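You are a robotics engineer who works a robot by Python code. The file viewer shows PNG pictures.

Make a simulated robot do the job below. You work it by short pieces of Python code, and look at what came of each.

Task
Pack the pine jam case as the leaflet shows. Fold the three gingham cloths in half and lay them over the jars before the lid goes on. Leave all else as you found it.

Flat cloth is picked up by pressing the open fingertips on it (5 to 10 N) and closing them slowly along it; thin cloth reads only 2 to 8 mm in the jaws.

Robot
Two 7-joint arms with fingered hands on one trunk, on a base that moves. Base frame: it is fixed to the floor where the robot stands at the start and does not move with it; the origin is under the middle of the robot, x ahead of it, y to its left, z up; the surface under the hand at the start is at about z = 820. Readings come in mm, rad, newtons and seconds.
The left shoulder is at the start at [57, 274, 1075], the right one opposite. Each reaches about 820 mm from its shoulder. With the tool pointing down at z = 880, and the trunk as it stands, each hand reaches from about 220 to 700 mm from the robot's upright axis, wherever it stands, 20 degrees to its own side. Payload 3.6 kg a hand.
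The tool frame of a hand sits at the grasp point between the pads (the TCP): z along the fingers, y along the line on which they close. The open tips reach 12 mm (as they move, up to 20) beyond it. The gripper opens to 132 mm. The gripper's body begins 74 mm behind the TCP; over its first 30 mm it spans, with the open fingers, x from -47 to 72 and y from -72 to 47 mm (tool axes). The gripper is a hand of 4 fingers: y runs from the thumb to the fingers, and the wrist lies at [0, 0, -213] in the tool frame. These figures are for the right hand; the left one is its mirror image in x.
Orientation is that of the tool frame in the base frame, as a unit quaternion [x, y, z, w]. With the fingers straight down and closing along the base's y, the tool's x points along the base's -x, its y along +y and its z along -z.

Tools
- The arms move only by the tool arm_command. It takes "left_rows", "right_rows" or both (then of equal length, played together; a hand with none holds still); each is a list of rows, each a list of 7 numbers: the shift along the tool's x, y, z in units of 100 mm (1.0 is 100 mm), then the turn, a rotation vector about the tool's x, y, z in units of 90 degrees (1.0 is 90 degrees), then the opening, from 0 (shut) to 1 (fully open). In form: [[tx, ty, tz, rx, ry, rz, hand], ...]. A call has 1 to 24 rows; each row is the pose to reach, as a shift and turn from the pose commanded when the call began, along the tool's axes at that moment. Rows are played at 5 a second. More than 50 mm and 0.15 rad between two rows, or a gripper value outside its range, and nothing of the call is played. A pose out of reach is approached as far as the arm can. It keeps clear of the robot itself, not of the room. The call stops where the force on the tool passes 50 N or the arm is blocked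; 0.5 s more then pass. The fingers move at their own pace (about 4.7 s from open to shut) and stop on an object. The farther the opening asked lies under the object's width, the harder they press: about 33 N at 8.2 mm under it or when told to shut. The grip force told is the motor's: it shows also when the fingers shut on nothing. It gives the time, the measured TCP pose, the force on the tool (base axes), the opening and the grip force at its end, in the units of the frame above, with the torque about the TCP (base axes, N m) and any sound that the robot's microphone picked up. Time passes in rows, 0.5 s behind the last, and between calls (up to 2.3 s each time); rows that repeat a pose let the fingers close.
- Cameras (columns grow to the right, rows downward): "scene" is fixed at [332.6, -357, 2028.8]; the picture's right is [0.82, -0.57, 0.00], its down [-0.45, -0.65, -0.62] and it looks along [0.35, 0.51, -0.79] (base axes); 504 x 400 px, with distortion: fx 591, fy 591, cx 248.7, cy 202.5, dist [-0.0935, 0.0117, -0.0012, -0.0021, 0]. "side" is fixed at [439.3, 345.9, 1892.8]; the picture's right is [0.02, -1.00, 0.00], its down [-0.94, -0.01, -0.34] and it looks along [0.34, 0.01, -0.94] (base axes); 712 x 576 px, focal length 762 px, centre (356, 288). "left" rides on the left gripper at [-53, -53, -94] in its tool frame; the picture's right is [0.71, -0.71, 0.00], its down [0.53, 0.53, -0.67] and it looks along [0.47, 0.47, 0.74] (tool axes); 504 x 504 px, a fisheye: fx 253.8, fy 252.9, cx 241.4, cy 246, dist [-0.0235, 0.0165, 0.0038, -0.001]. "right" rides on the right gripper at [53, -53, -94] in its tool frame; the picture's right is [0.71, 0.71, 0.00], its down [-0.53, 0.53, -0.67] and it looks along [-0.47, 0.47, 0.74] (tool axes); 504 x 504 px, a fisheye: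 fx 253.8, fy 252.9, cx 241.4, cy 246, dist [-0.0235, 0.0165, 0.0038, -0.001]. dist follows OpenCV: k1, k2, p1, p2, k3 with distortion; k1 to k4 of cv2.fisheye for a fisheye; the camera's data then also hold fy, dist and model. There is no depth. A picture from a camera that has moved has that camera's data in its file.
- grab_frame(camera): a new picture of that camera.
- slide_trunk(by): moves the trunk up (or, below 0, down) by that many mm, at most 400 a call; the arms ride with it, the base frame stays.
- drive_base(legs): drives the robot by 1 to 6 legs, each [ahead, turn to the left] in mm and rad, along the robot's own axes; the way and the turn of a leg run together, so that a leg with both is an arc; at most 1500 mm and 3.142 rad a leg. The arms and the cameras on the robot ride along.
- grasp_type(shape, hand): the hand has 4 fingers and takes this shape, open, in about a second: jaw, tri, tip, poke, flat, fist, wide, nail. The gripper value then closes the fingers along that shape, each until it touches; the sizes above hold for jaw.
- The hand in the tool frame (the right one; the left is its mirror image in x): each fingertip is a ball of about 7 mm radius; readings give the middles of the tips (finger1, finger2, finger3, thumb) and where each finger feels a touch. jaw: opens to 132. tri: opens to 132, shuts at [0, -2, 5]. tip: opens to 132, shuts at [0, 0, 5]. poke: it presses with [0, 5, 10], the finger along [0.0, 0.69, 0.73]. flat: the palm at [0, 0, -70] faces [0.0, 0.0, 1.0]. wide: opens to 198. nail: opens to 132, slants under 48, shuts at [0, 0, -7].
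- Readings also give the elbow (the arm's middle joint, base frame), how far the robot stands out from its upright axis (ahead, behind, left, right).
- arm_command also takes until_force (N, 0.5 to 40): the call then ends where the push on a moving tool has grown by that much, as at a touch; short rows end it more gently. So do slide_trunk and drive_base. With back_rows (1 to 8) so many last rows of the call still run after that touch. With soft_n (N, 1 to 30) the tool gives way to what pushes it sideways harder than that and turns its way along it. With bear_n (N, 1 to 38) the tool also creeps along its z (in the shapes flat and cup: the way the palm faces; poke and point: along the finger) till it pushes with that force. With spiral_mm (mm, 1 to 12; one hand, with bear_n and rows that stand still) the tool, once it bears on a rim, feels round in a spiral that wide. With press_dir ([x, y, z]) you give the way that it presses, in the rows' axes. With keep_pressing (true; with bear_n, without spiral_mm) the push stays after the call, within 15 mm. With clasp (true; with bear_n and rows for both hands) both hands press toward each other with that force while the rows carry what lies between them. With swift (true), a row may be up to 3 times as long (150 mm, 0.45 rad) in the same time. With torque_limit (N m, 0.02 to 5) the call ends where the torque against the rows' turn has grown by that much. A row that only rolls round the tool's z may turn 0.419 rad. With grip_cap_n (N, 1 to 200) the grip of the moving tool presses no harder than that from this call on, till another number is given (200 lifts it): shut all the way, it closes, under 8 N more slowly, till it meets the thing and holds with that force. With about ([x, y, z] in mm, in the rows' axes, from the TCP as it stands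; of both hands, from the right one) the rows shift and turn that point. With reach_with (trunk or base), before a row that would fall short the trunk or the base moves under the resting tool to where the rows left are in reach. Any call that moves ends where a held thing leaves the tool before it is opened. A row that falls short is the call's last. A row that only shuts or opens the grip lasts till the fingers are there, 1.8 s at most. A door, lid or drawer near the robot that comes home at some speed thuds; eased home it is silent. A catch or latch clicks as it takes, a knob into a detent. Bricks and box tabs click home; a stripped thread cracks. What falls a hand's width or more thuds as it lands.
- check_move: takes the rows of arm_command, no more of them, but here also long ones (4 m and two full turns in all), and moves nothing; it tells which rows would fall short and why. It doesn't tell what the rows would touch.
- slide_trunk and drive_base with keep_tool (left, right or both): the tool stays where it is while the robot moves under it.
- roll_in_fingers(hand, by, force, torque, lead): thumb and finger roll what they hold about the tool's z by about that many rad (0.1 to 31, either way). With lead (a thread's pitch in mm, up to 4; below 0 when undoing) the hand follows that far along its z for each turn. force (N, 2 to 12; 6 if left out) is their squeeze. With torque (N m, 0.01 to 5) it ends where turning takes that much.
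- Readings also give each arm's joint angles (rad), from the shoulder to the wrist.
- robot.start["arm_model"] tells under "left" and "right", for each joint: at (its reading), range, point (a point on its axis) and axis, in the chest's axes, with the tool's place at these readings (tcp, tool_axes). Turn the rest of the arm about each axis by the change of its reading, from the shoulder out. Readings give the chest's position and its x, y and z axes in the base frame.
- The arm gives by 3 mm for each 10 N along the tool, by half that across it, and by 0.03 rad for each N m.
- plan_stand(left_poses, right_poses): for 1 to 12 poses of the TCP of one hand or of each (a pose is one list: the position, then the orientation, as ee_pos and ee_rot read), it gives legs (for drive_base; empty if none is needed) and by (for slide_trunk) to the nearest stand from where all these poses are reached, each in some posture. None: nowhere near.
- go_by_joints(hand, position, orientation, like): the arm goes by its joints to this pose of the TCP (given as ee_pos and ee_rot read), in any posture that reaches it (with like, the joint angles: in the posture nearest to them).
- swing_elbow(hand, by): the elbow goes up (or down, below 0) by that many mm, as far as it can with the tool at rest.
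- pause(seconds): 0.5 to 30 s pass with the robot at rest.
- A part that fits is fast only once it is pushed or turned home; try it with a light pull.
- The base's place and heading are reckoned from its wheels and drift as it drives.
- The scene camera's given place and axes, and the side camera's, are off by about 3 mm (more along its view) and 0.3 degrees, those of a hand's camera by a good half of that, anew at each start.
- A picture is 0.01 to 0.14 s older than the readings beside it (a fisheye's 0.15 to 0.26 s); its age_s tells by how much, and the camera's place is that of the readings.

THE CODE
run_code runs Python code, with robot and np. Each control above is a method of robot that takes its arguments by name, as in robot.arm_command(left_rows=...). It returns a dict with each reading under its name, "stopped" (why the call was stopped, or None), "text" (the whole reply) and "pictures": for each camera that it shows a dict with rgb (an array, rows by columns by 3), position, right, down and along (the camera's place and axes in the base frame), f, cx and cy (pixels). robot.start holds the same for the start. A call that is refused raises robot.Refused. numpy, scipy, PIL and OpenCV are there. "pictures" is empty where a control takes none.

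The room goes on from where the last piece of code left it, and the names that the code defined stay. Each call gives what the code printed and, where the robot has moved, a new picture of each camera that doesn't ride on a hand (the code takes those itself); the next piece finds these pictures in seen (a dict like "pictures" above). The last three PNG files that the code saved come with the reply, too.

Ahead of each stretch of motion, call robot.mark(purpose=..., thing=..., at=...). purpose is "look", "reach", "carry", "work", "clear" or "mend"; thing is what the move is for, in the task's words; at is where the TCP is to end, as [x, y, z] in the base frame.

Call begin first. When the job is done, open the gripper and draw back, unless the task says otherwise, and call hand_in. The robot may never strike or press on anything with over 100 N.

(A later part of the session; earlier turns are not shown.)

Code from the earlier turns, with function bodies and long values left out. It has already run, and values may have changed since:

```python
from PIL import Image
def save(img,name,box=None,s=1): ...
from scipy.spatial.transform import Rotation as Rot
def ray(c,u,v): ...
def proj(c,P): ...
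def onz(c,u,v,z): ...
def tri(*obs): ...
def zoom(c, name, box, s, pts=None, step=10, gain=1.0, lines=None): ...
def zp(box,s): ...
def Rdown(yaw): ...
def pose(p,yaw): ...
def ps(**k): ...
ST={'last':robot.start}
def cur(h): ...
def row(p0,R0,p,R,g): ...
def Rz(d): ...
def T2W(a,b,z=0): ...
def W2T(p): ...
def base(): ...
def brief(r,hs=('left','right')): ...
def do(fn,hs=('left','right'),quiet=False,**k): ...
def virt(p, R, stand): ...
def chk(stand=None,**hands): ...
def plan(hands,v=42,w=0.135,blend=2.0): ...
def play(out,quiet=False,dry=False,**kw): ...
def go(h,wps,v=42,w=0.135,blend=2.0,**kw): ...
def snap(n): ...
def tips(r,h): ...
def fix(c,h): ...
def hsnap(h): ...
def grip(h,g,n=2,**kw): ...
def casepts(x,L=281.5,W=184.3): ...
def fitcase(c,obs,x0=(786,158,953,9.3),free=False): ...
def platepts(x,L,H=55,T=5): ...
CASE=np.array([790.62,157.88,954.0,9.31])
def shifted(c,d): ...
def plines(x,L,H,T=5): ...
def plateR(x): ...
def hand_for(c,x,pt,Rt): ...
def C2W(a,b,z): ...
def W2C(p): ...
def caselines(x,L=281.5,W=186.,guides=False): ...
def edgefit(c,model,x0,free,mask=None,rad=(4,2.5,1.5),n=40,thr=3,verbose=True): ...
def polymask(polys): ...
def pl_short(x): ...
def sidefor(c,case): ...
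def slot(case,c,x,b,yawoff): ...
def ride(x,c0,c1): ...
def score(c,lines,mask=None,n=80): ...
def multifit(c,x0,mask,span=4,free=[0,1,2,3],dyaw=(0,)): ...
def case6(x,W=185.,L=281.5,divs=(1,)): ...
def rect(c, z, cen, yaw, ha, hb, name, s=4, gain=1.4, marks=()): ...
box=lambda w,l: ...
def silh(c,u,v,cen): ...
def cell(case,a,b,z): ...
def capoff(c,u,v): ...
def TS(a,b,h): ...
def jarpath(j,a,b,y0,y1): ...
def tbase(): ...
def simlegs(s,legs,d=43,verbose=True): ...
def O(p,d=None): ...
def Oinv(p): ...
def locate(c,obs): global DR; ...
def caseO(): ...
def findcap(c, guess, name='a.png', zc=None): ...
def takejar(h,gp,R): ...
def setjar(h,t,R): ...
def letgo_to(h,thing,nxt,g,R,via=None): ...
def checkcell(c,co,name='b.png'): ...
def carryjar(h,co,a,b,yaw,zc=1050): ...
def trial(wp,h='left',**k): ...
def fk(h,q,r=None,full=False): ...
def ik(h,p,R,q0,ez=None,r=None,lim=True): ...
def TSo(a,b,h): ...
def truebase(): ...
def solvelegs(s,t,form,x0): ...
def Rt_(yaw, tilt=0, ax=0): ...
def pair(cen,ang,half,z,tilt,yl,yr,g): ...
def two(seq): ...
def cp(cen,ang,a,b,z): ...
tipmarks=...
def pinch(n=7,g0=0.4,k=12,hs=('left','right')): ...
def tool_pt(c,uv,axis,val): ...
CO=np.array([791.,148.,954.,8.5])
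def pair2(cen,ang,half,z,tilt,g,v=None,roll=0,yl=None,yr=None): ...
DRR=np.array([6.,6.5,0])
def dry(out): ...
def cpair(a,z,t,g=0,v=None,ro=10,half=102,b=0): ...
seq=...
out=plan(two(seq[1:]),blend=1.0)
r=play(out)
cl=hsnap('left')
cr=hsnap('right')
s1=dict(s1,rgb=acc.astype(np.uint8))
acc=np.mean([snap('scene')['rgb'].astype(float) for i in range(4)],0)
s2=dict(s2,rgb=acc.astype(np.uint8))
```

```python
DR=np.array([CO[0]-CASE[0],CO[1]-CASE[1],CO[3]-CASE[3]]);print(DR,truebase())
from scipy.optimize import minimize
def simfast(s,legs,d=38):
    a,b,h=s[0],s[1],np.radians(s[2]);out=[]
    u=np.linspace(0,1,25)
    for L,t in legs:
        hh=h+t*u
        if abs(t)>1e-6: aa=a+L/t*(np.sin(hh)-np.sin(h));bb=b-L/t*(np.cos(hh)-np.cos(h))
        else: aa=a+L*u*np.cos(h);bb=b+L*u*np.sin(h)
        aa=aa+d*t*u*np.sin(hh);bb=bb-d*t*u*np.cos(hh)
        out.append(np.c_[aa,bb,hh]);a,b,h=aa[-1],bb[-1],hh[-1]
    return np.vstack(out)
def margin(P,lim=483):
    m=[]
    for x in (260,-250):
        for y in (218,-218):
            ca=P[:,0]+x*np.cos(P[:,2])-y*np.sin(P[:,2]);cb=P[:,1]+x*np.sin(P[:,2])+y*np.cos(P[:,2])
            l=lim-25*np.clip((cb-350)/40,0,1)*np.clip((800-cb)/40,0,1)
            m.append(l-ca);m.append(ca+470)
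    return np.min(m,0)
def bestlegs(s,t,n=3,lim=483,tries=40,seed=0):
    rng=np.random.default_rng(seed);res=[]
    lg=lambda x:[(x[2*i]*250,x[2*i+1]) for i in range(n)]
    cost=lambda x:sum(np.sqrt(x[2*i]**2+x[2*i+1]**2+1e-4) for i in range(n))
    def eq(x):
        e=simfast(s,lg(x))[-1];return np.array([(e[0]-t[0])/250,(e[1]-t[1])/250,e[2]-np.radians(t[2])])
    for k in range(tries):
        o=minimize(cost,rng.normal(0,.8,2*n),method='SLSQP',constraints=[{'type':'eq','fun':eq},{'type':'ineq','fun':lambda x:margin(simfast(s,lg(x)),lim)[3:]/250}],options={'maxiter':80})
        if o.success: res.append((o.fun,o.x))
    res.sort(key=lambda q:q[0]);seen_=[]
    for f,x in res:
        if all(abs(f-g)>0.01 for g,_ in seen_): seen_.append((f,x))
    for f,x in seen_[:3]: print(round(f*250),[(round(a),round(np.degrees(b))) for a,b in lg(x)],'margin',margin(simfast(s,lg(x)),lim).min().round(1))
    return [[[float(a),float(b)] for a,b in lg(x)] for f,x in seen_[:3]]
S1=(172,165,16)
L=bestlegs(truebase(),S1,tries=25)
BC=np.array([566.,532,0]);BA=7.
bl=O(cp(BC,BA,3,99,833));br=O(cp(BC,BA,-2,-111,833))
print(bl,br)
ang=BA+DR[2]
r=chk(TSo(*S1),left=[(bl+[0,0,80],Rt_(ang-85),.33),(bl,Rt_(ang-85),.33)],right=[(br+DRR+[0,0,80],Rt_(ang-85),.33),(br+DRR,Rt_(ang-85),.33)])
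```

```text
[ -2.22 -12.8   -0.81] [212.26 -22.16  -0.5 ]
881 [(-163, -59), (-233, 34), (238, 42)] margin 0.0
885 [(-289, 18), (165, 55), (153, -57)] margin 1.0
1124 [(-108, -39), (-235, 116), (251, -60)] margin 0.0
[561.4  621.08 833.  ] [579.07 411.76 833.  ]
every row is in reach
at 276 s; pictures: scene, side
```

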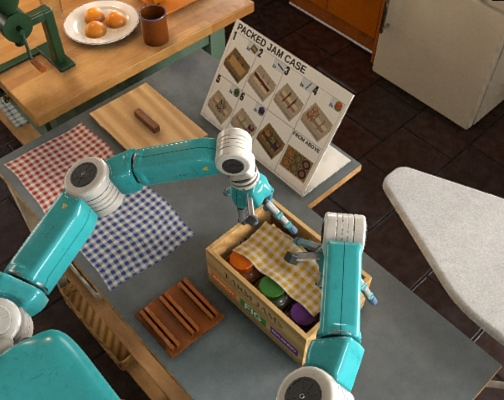

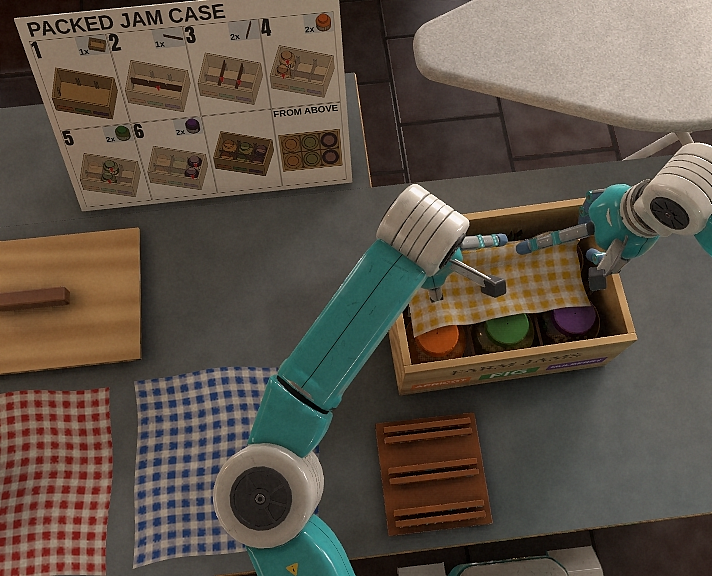

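```python
S1=(163,165,16)
L=bestlegs(truebase(),S1,lim=474,tries=25)
legs=[l for l in L if l[0][1]>-0.2][0];print(legs)
robot.mark(purpose='reach',thing='blue gingham cloth',at=[float(x) for x in bl])
r=do(robot.drive_base,legs=legs)
print(base(),truebase())
cl=hsnap('left');cr=hsnap('right')
Image.fromarray(np.hstack([cl['rgb'],cr['rgb']])).resize((1512,756),Image.BICUBIC).save('h.png')
```

```text
884 [(-204, -57), (-202, 42), (255, 31)] margin -0.4
892 [(-307, -3), (92, 65), (201, -46)] margin -0.2
[[-306.63997677245226, -0.04503989973674426], [91.84199308359295, 1.141746485617705], [200.9524991639792, -0.80871006159547]]
t 284.0 stopped: None
left [610.1, 560.3, 1010.0] yaw/tilts [-60.85 -14.35  -2.58] F [0.3, 0.2, 0.0] T [-0.02, 0.04, -0.02] gap 26.5 gf 0.0 q [1.71, 0.808, -1.1, 1.19, -1.529, 1.609, -2.238] elb [291.1, 649.1, 1135.0]
right [699.8, 374.1, 1009.3] yaw/tilts [-61.29  -7.94  12.02] F [-0.3, -0.3, -0.2] T [0.06, -0.07, 0.0] gap 24.7 gf 0.1 q [2.04, 0.356, -1.653, 0.686, 2.075, -1.395, 0.609] elb [514.8, 87.1, 1181.9]
[113.1  166.1    0.38] [137.27 151.93  14.57]
at 284 s; pictures: scene, side, h.png
```

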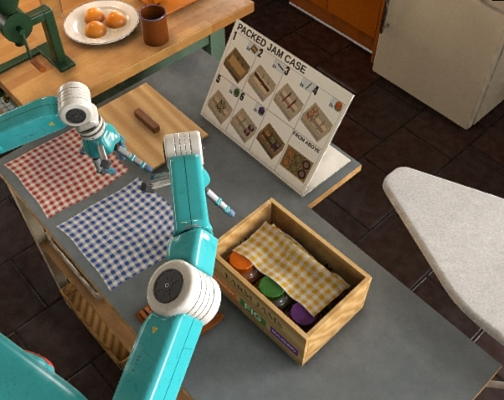

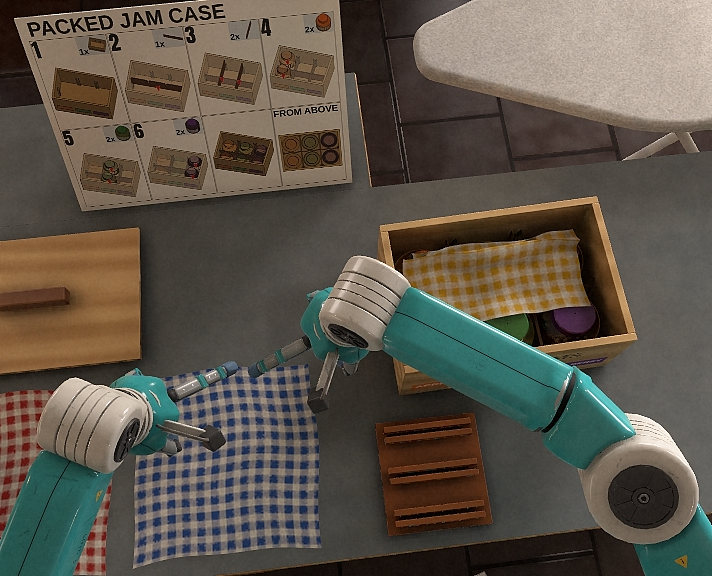

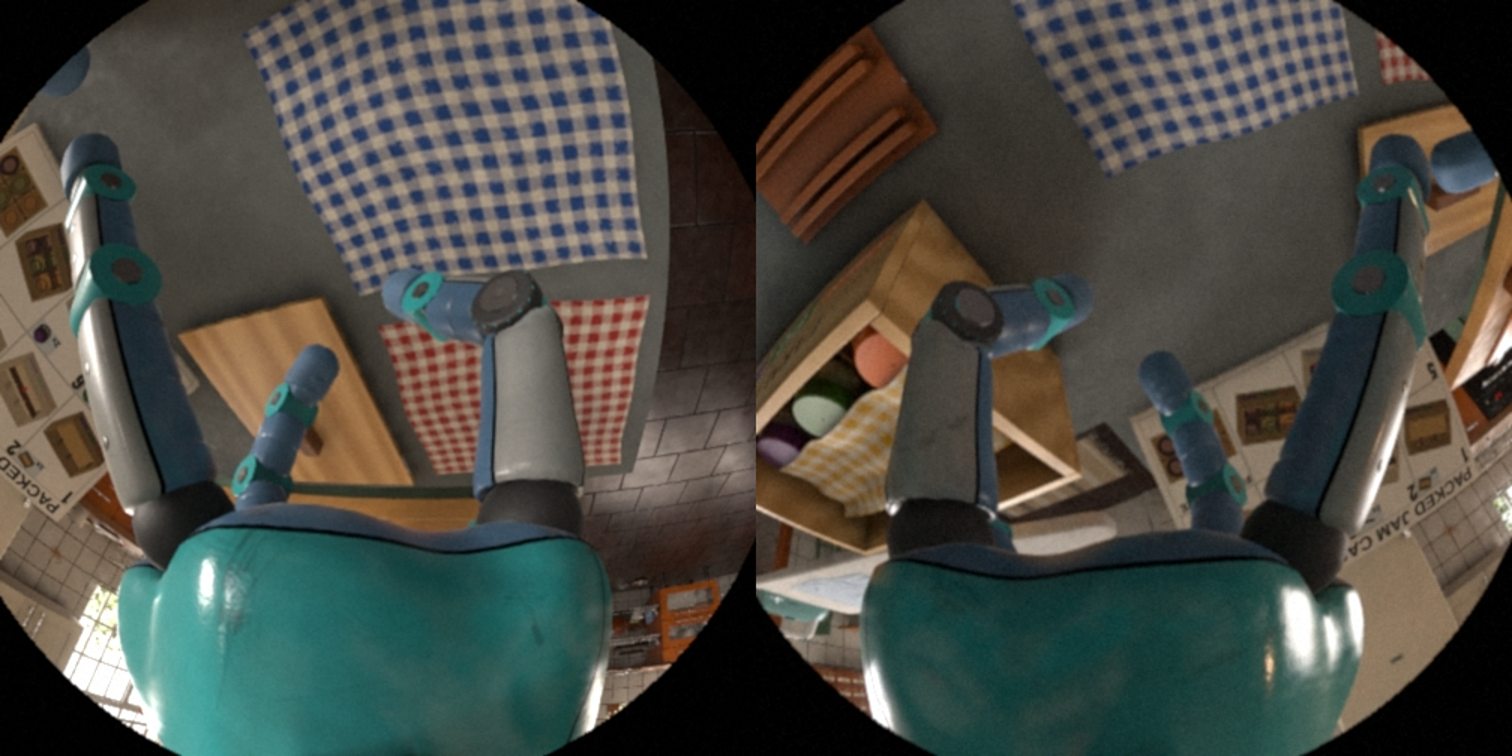

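```python
locate(cr,{'bFR':(235,117),'bFL':(400.5,60.5),'casebNL':(112,132),'caseNL':(74.5,203),'caseFL':(216.5,317)});DRr=DR.copy()
locate(cl,{'bFR':(163,24),'bFL':(239,196.5),'bNL':(431,173),'rFR':(252.5,217)});DRl=DR.copy()
print(truebase())
rect(cl,821,O(BC,DRl),BA+DRl[2],150,150,'a.png',s=3,gain=1.4)
rect(cr,821,O(BC,DRr),BA+DRr[2],150,150,'b.png',s=3,gain=1.4)
print(O(BC,DRl),O(BC,DRr))
```

```text
drift [  2.76 -12.59  -0.84] res [-0.34  0.34  2.49  0.24 -1.34  1.17 -0.24 -1.41  3.35  1.09]
drift [ -6.27 -24.26  -1.76] res [-0.87 -2.68  0.58  1.03  0.6  -0.01 -1.01  1.28]
[140.89 151.78  15.52]
[571.34 514.46   0.  ] [574.25 522.64   0.  ]
at 284 s; pictures: a.png, b.png
```

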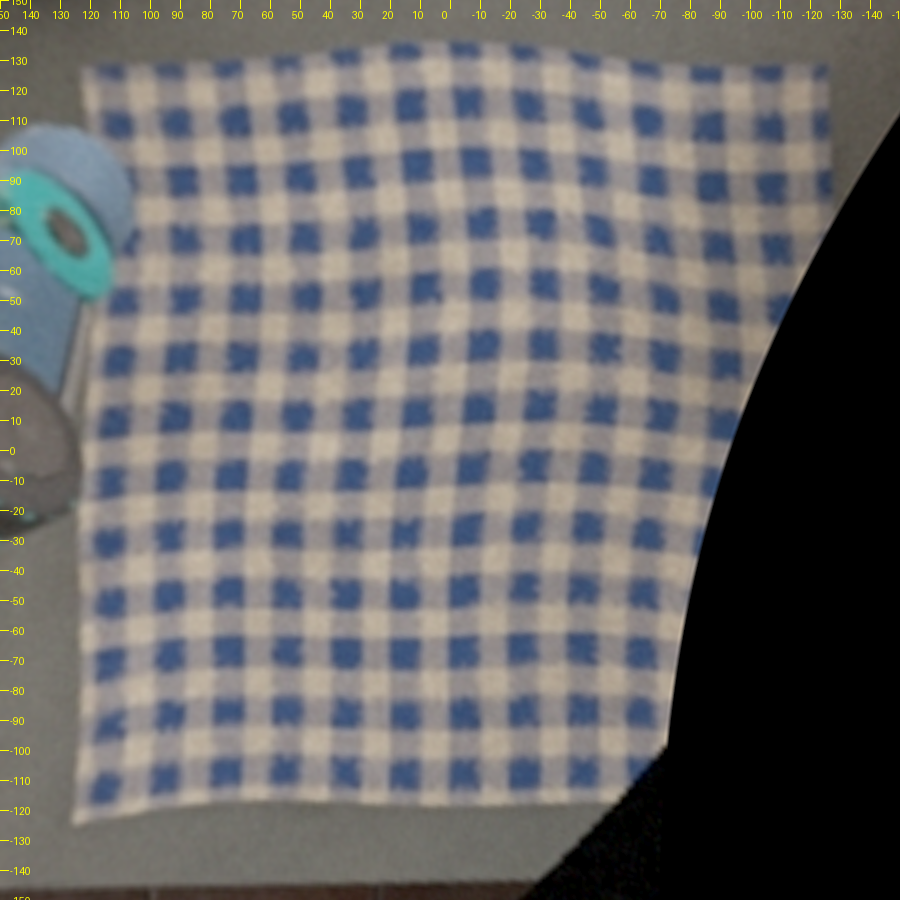

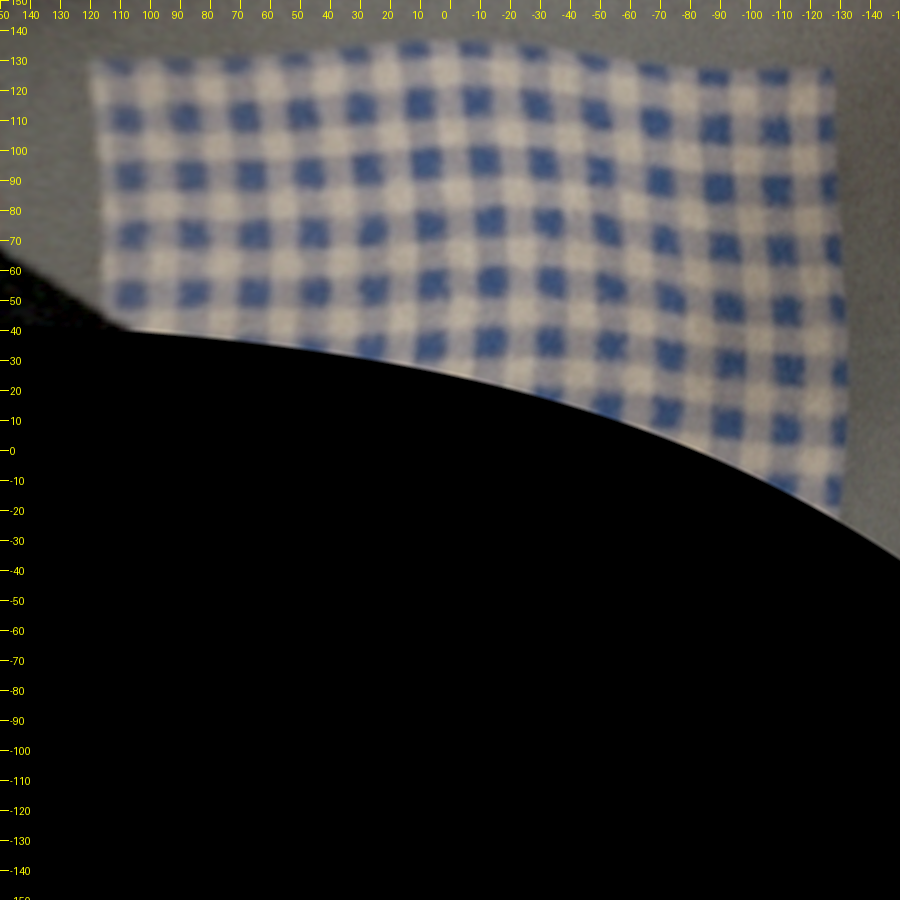

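```python
cenL=O(BC,DRl);cenR=O(BC,DRr);angL=BA+DRl[2];angR=BA+DRr[2];ya=(angL+angR)/2-0.5
RL=RR=Rt_(ya-85)
bl=cp(cenL,angL,2,101,833);br=cp(cenR,angR,-2,-110,833);print(bl,br,np.linalg.norm(bl-br))
G0=0.33
out=plan({'left':[(bl+[5,-5,70],RL,G0,34),(bl+[0,0,22],RL,G0,20)],'right':[(br+[5,0,70],RR,G0,34),(br+[0,0,22],RR,G0,20)]},blend=2)
t=dry(out);print(len(out['left']),t)
if t.startswith('every'):
    robot.mark(purpose='reach',thing='blue gingham cloth',at=[float(x) for x in bl])
    r=play(out)
    cl=hsnap('left');cr=hsnap('right')
    rect(cl,821.5,cenL,angL,140,150,'a.png',s=3,gain=1.4,marks=tipmarks(r,cenL,angL))
    rect(cr,821.5,cenR,angR,140,150,'b.png',s=3,gain=1.4,marks=tipmarks(r,cenR,angR))
```

```text
[564.12 615.22 833.  ] [584.07 413.06 833.  ] 203.1390345702733
10 every row is in reach
rows 10
t 286.3 stopped: None
left [563.5, 615.3, 854.6] yaw/tilts [-79.45   0.07  -0.09] F [0.2, 0.0, 0.1] T [0.02, 0.02, -0.01] gap 43.2 gf 0.1 q [1.477, 0.824, -1.213, 1.201, -1.571, 1.583, -2.662] elb [279.1, 670.9, 1066.1]
right [583.6, 413.6, 854.6] yaw/tilts [-79.86   0.41   0.04] F [-0.2, -0.3, -0.1] T [0.05, -0.04, 0.0] gap 41.0 gf 0.1 q [1.908, 0.11, -1.735, 0.782, 2.079, -1.361, 1.164] elb [495.1, 141.8, 1116.1]
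  > left joints allow a turn about the tool's z of: [0.349, -5.585]
  > right joints allow a turn about the tool's z of: [1.047, -4.189]
at 286 s; pictures: scene, side, a.png, b.png
```

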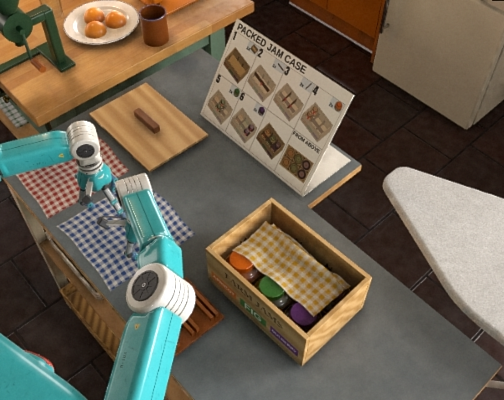

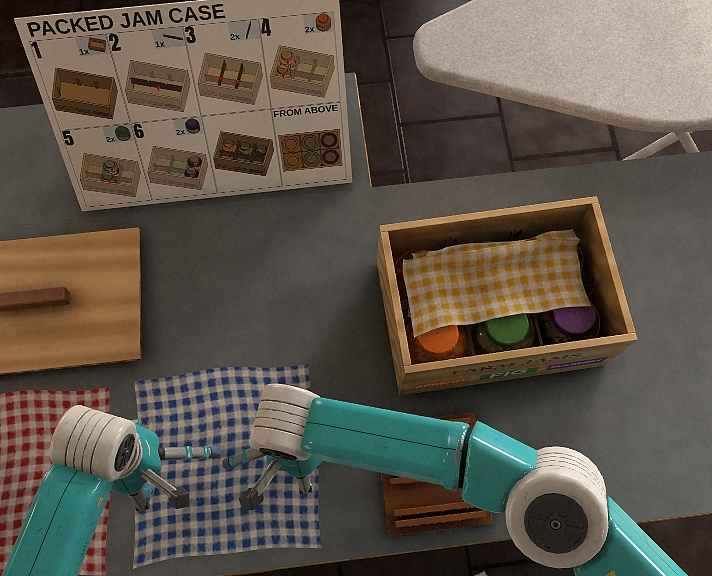

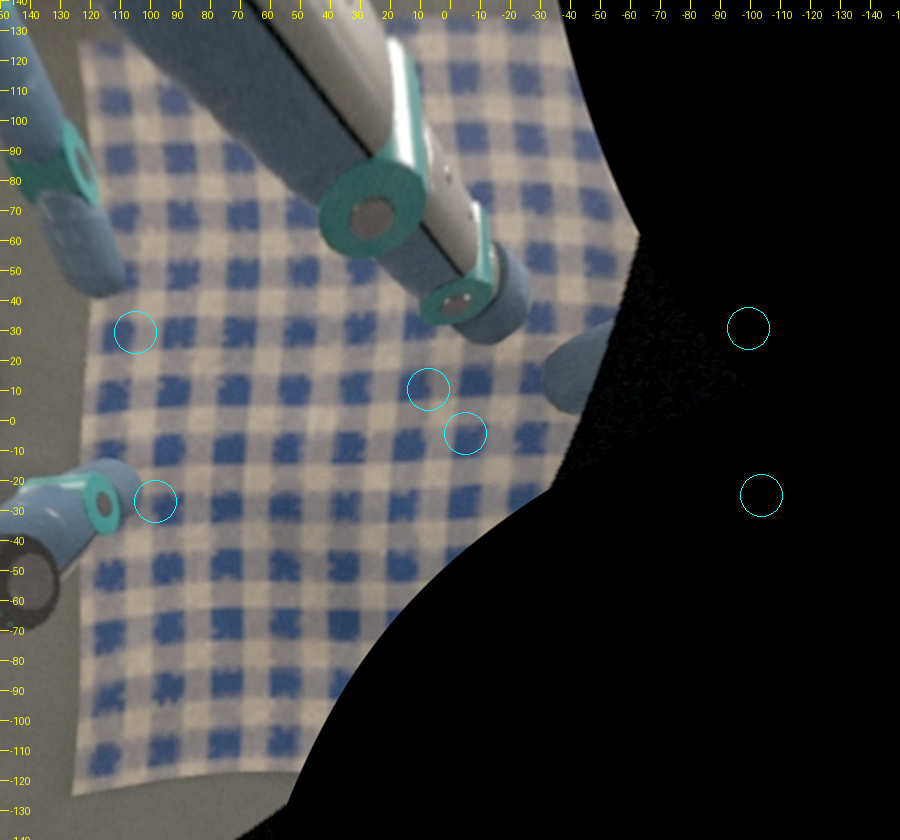

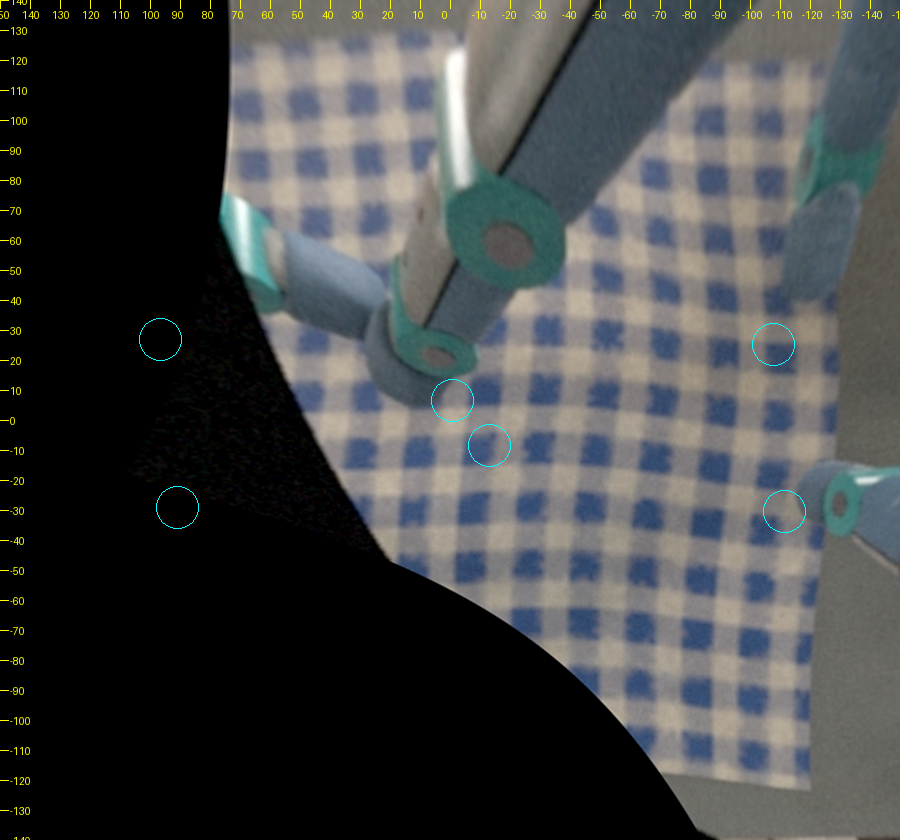

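```python
bl=cp(cenL,angL,2,101,835.5);br=cp(cenR,angR,-4.5,-106,831.5)
r=play(plan({'left':[(bl,RL,G0,12)],'right':[(br,RR,G0,12)]},blend=1))
robot.mark(purpose='work',thing='blue gingham cloth',at=[float(x) for x in bl])
z7=lambda g,n:[[0,0,0,0,0,0,g]]*n
r=do(robot.arm_command,left_rows=z7(G0,6),right_rows=z7(G0,6),bear_n=7)
print(r['left_fingertips'],r['right_fingertips'])
if not r['stopped'] and min(r['left_wrist_force'][2],r['right_wrist_force'][2])>4:
    r=do(robot.arm_command,left_rows=z7(0,6),right_rows=z7(0,6),bear_n=6.5,grip_cap_n=7)
    ST['g_left']=ST['g_right']=0
    print(r['left_fingertips'],r['right_fingertips'])
cl=hsnap('left');cr=hsnap('right')
Image.fromarray(np.hstack([cl['rgb'],cr['rgb']])).resize((1512,756),Image.BICUBIC).save('h.png')
```

```text
rows 3
t 287.4 stopped: None
left [564.1, 615.2, 836.5] yaw/tilts [-80.02   0.07  -0.09] F [0.1, 0.0, 0.1] T [0.03, 0.02, -0.01] gap 43.2 gf 0.1 q [1.45, 0.812, -1.223, 1.194, -1.587, 1.553, -2.674] elb [279.1, 670.0, 1057.0]
right [581.4, 416.6, 831.9] yaw/tilts [-79.77  -0.31   0.19] F [-0.1, -0.4, -0.2] T [0.06, -0.02, 0.03] gap 41.1 gf 0.0 q [1.874, 0.087, -1.745, 0.778, 2.047, -1.323, 1.18] elb [493.9, 144.9, 1102.9]
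  > left joints allow a turn about the tool's z of: [0.175, -5.585]
  > right joints allow a turn about the tool's z of: [0.524, -4.189]
t 289.1 stopped: None
left [564.0, 614.5, 833.5] yaw/tilts [-80.02  -0.01  -0.16] F [-0.3, -1.0, 7.1] T [0.02, 0.04, -0.04] gap 42.4 gf 0.2 q [1.445, 0.808, -1.223, 1.189, -1.59, 1.546, -2.677] elb [280.1, 670.0, 1055.1]
right [581.4, 416.4, 829.1] yaw/tilts [-79.77  -0.38   0.28] F [-0.2, -0.2, 6.1] T [0.01, -0.01, 0.02] gap 45.9 gf 4.2 q [1.868, 0.082, -1.744, 0.771, 2.042, -1.321, 1.176] elb [494.1, 145.0, 1100.0]
  > left_mean force: [0.1, -0.32, 5.81]
  > right_mean force: [-0.29, 0.22, 5.23]
  > left joints allow a turn about the tool's z of: [0.175, -5.585]
  > right joints allow a turn about the tool's z of: [1.047, -4.189]
[[-94.5, 0.0, -8.7], [1.1, 27.9, 4.9], [96.0, 0.6, -9.2], [-0.3, -28.6, 4.9]] [[96.6, 0.6, -9.0], [-0.2, 27.6, 5.2], [-97.4, 0.1, -10.1], [0.4, -28.1, 5.1]]
t 290.1 stopped: stopped in row 1 (right hand): the held thing left the tool; the commanded pose is now the measured one
left [564.1, 614.9, 834.5] yaw/tilts [-80.02  -0.09  -0.07] F [1.5, 0.2, 2.3] T [0.02, -0.06, -0.03] gap 32.0 gf 0.1 q [1.447, 0.81, -1.223, 1.194, -1.588, 1.548, -2.672] elb [278.8, 669.9, 1055.9]
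right [581.5, 416.4, 828.8] yaw/tilts [-79.86  -0.31   0.19] F [0.5, -0.1, 5.0] T [0.07, -0.04, 0.01] gap 27.2 gf 0.0 q [1.868, 0.084, -1.744, 0.775, 2.042, -1.321, 1.178] elb [494.1, 144.8, 1100.9]
  > left joints allow a turn about the tool's z of: [0.175, -5.585]
  > right joints allow a turn about the tool's z of: [1.047, -4.189]
  > stopped in row 1 (right hand): the held thing left the tool; the commanded pose is now the measured one
[[-94.5, 0.0, -8.7], [0.1, 19.5, 5.6], [96.0, 0.6, -9.2], [0.4, -25.6, 4.0]] [[95.3, -0.2, -9.8], [0.2, 16.3, 3.6], [-94.8, -0.3, -9.4], [0.4, -21.4, 3.7]]
at 291 s; pictures: scene, side, h.png
```

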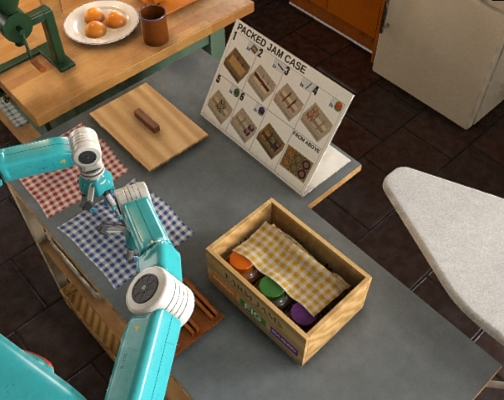

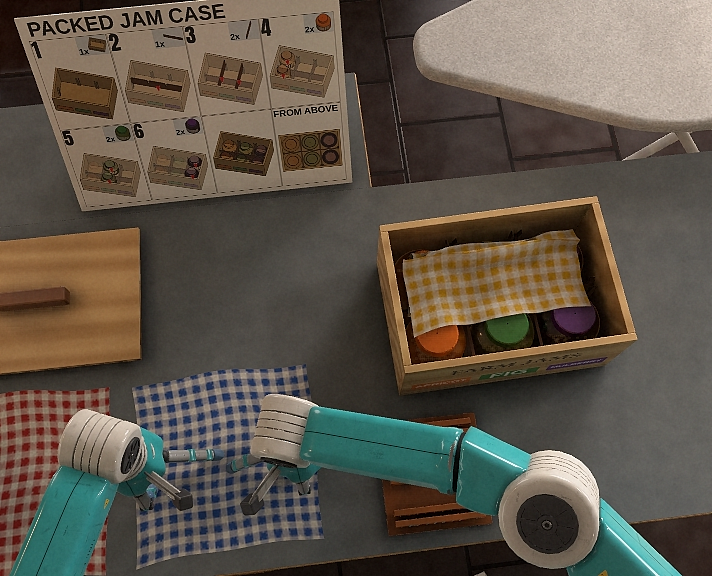

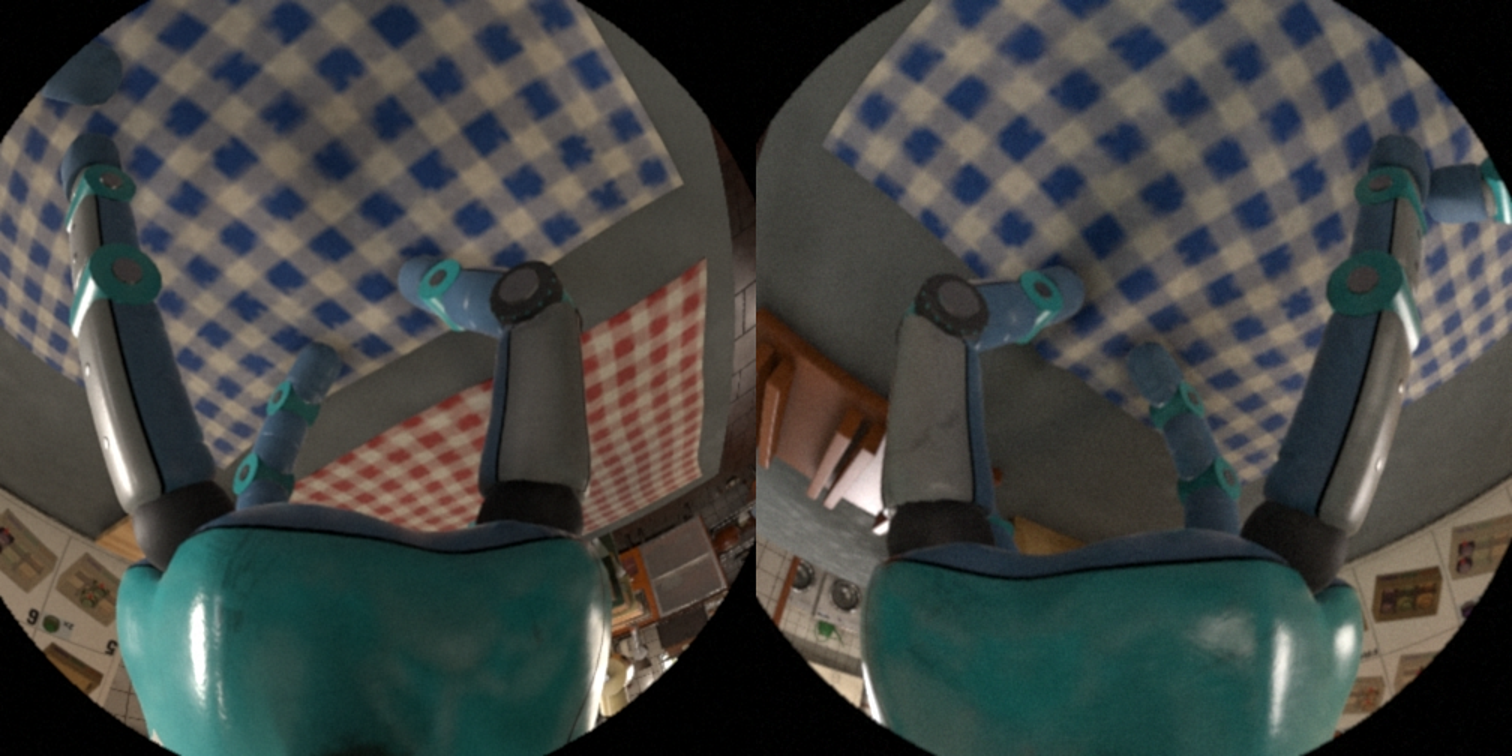

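```python
r=do(robot.arm_command,left_rows=z7(0,5),right_rows=z7(0,5),bear_n=6.5,grip_cap_n=7)
print(r['left_fingertips'],r['right_fingertips'])
cl=hsnap('left');cr=hsnap('right')
Image.fromarray(np.hstack([cl['rgb'],cr['rgb']])).resize((1512,756),Image.BICUBIC).save('h.png')
```

```text
t 293.8 stopped: None
left [563.7, 614.7, 834.9] yaw/tilts [-80.02  -0.09  -0.07] F [-1.0, 0.6, 6.2] T [0.02, 0.05, -0.01] gap 0.0 gf 7.5 q [1.447, 0.808, -1.223, 1.19, -1.588, 1.548, -2.674] elb [278.8, 669.9, 1055.9]
right [581.1, 416.2, 828.5] yaw/tilts [-79.86  -0.31   0.19] F [-0.6, -0.9, 7.4] T [0.05, 0.06, 0.02] gap 1.4 gf 6.9 q [1.866, 0.084, -1.744, 0.775, 2.04, -1.319, 1.178] elb [494.0, 145.1, 1100.1]
  > left_mean force: [-1.77, 0.22, 6.22]
  > right_mean force: [-0.44, -0.88, 6.4]
  > left joints allow a turn about the tool's z of: [0.175, -5.585]
  > right joints allow a turn about the tool's z of: [1.047, -4.189]
[[-85.2, 0.1, -1.5], [0.6, -2.9, 6.7], [85.8, 0.5, -2.2], [-0.8, -10.3, 7.1]] [[78.1, -0.4, 3.0], [-0.1, -1.9, 4.2], [-80.5, 0.4, 1.8], [0.7, -9.9, 3.5]]
at 294 s; pictures: scene, side, h.png
```

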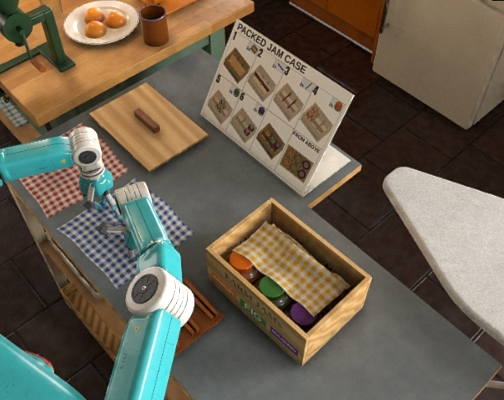

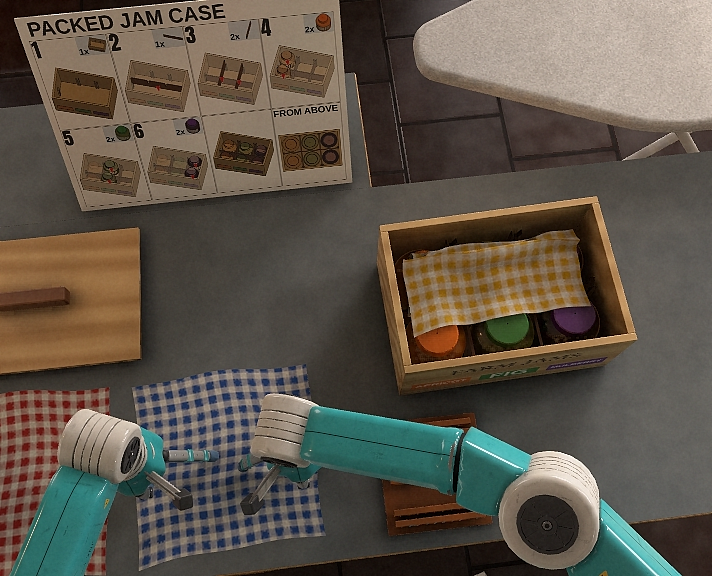

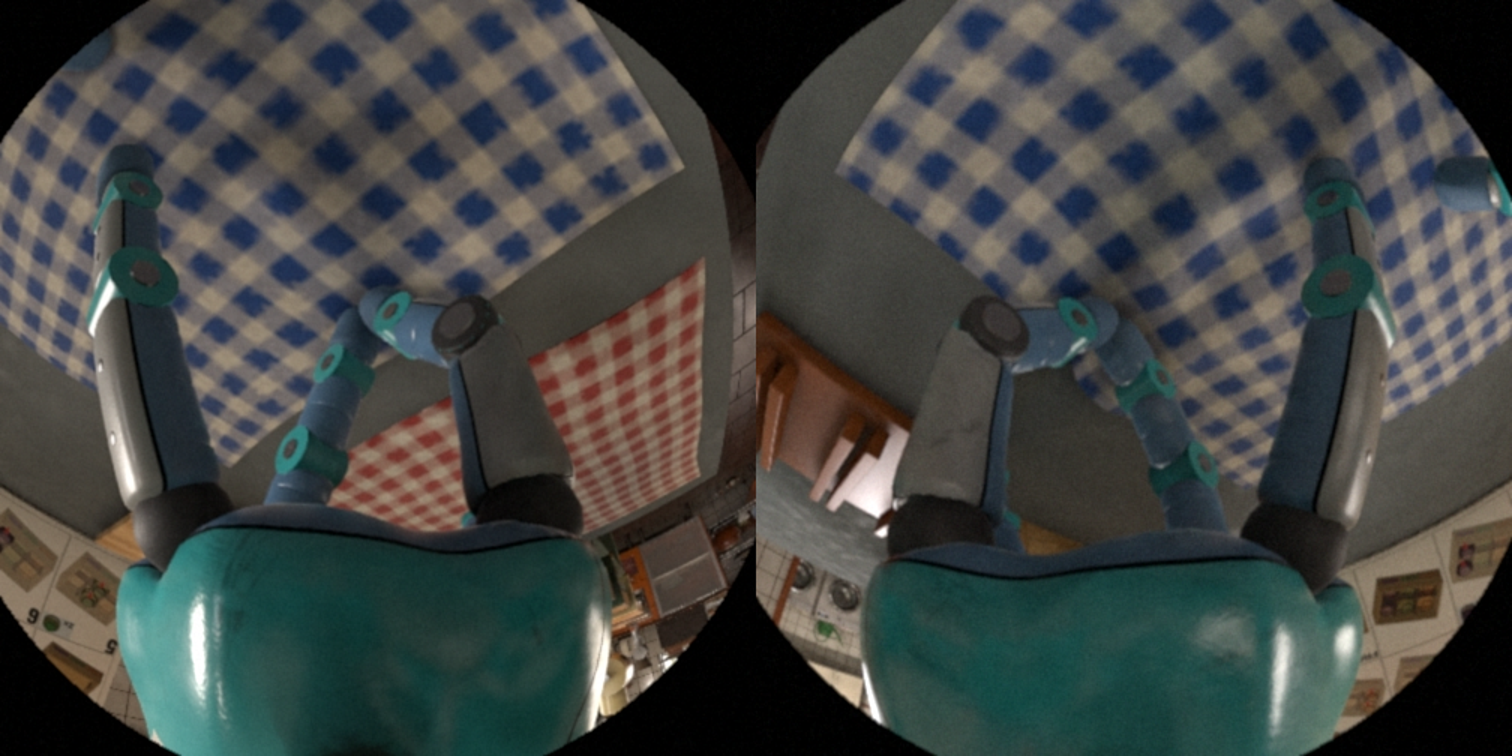

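```python
rect(cl,821.5,cenL,angL,140,150,'a.png',s=3,gain=1.4,marks=tipmarks(r,cenL,angL))
rect(cr,816.5,cenR,angR,140,150,'b.png',s=3,gain=1.4,marks=tipmarks(r,cenR,angR))
zoom(cr,'c.png',(140,140,340,320),5,step=20,gain=1.5)
```

```text
at 294 s; pictures: a.png, b.png, c.png
```

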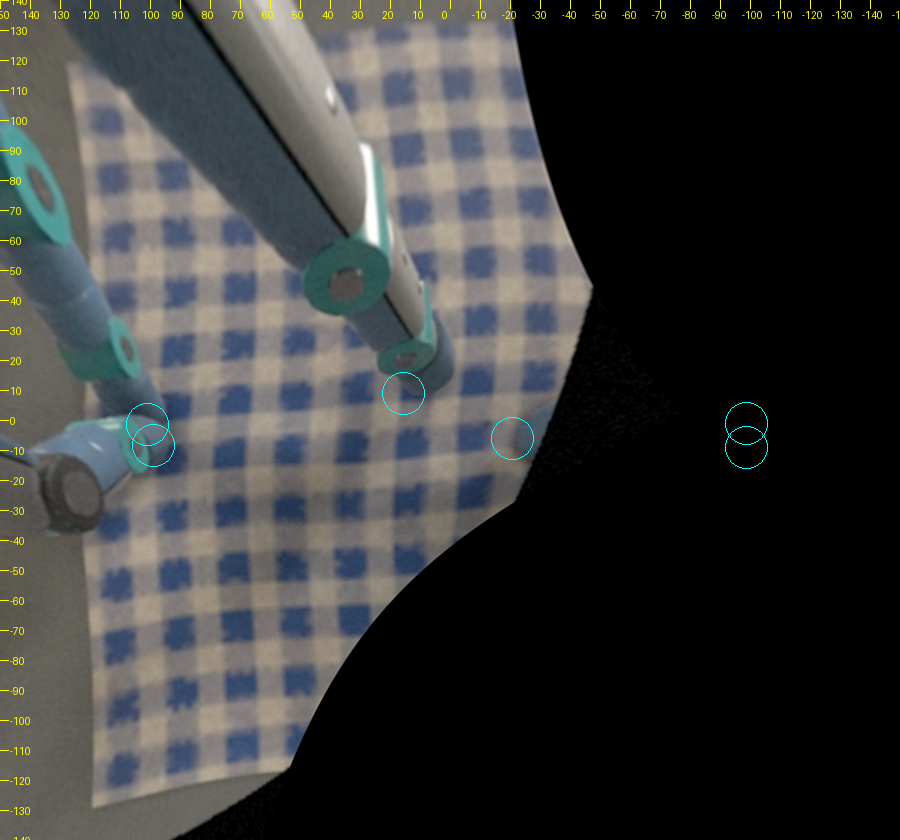

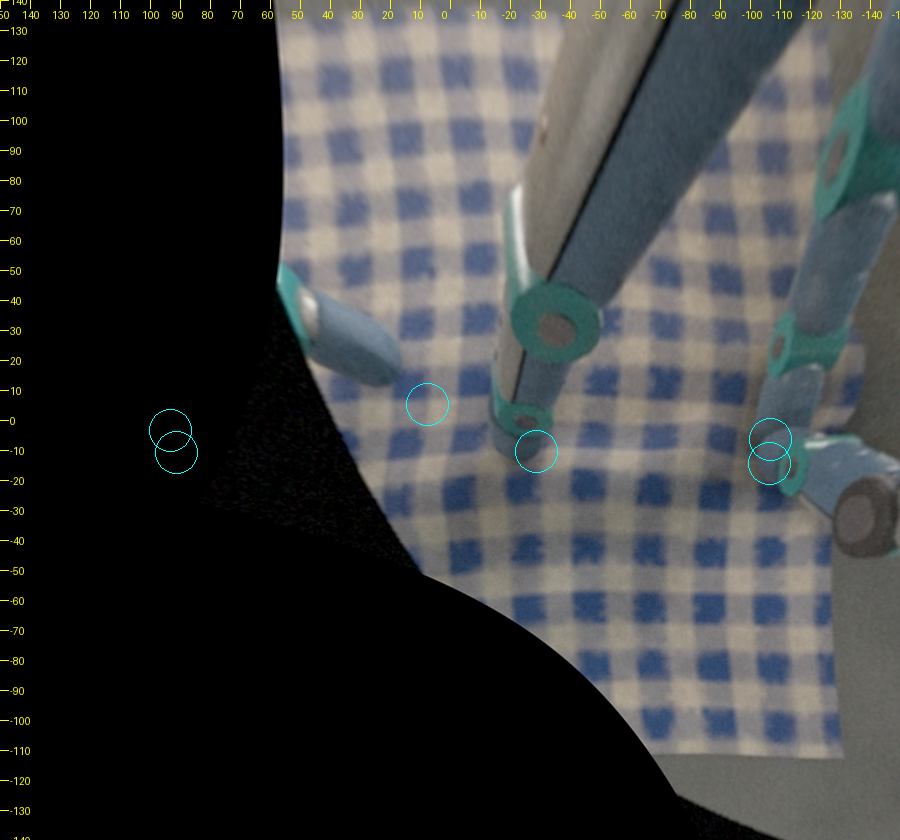

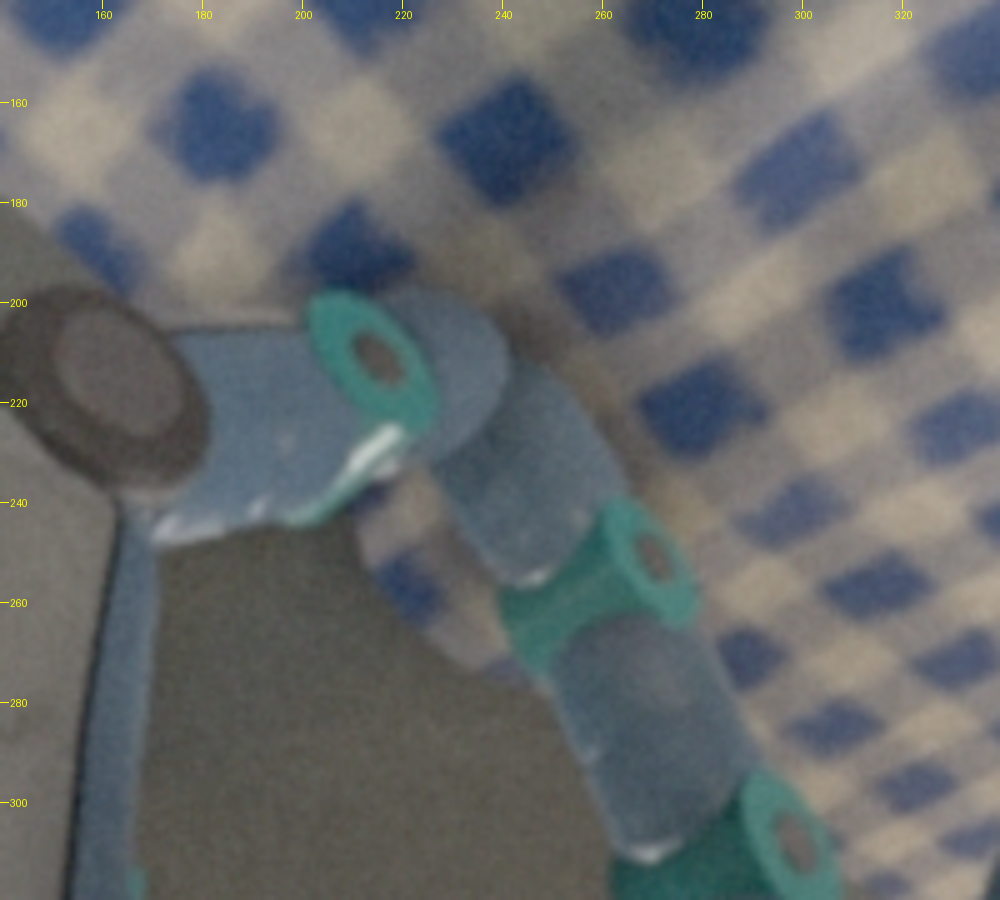

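```python
def Rroll(yaw,ang,roll,side): return Rot.from_rotvec(Rz(ang).apply([1,0,0])*np.radians(roll)*(-1 if side=='left' else 1))*Rt_(yaw)
ya=7.5
RL=Rroll(ya-85,ya,4,'left');RR=Rroll(ya-85,ya,4,'right')
bl=cp(cenL,angL,-2,100,835.5);br=cp(cenR,angR,6,-107,831)
print(bl,br)
G1=0.62
pl=cur('left')[0];pr=cur('right')[0]
robot.mark(purpose='mend',thing='blue gingham cloth',at=[float(x) for x in bl])
out=plan({'left':[(pl+[0,0,8],cur('left')[1],0,8),(bl+[0,0,9],RL,G1,8),(bl,RL,G1,9)],'right':[(pr+[0,0,8],cur('right')[1],0,8),(br+[0,0,9],RR,G1,8),(br,RR,G1,9)]},blend=1)
r=play(out);print(r['left_fingertips'],r['right_fingertips'])
r=do(robot.arm_command,left_rows=z7(G1,5)+z7(0.38,3),right_rows=z7(G1,5)+z7(0.38,3),bear_n=9,grip_cap_n=7)
ST['g_left']=ST['g_right']=0.38
print(r['left_fingertips'],r['right_fingertips'])
cl=hsnap('left');cr=hsnap('right')
Image.fromarray(np.hstack([cl['rgb'],cr['rgb']])).resize((1512,756),Image.BICUBIC).save('h.png')
```

```text
[560.22 613.86 835.5 ] [591.7 416.9 831. ]
rows 16
t 297.5 stopped: None
left [560.5, 613.8, 833.8] yaw/tilts [-77.43  -0.53  -4.1 ] F [0.0, 0.2, 3.2] T [0.07, -0.11, 0.0] gap 81.4 gf 0.0 q [1.421, 0.831, -1.192, 1.196, -1.543, 1.532, -2.656] elb [272.1, 676.1, 1052.1]
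right [591.1, 417.6, 829.3] yaw/tilts [-77.42   0.44   4.03] F [-0.3, 0.3, 3.7] T [0.03, -0.05, 0.02] gap 80.7 gf 0.1 q [1.843, 0.138, -1.709, 0.822, 2.019, -1.265, 1.131] elb [506.0, 131.9, 1100.1]
  > left joints allow a turn about the tool's z of: [0.349, -5.585]
  > right joints allow a turn about the tool's z of: [1.92, -4.014]
[[-95.8, -0.1, -10.4], [-0.3, 48.0, 5.3], [90.3, 0.3, -4.5], [-0.3, -46.5, 5.0]] [[94.3, 0.2, -7.8], [0.0, 46.8, 5.0], [-96.6, -0.4, -9.4], [-0.2, -47.7, 5.8]]
t 300.3 stopped: stopped in row 8 (right hand): the held thing left the tool; the commanded pose is now the measured one
left [561.4, 613.8, 831.9] yaw/tilts [-77.42  -0.43  -3.87] F [-0.1, 0.4, 0.7] T [0.07, 0.0, -0.02] gap 45.2 gf 6.6 q [1.421, 0.826, -1.194, 1.19, -1.546, 1.531, -2.658] elb [274.1, 675.0, 1050.9]
right [588.3, 417.2, 828.8] yaw/tilts [-77.46   1.57   3.9 ] F [-1.1, -0.5, 0.7] T [0.07, -0.01, 0.01] gap 48.4 gf 6.7 q [1.836, 0.134, -1.698, 0.812, 2.028, -1.278, 1.121] elb [506.0, 131.9, 1098.0]
  > left_mean force: [0.69, 0.45, 7.52]
  > right_mean force: [-1.06, -0.5, 8.26]
  > left joints allow a turn about the tool's z of: [0.349, -5.585]
  > right joints allow a turn about the tool's z of: [1.92, -4.014]
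  > stopped in row 8 (right hand): the held thing left the tool; the commanded pose is now the measured one
[[-85.0, 0.2, -1.1], [-0.1, 22.3, 1.7], [86.5, 0.3, -0.8], [-0.4, -24.3, 3.2]] [[92.7, -0.3, -5.7], [-0.4, 21.7, 3.3], [-90.0, 0.0, -3.2], [-0.6, -31.9, 3.7]]
at 301 s; pictures: scene, side, h.png
```

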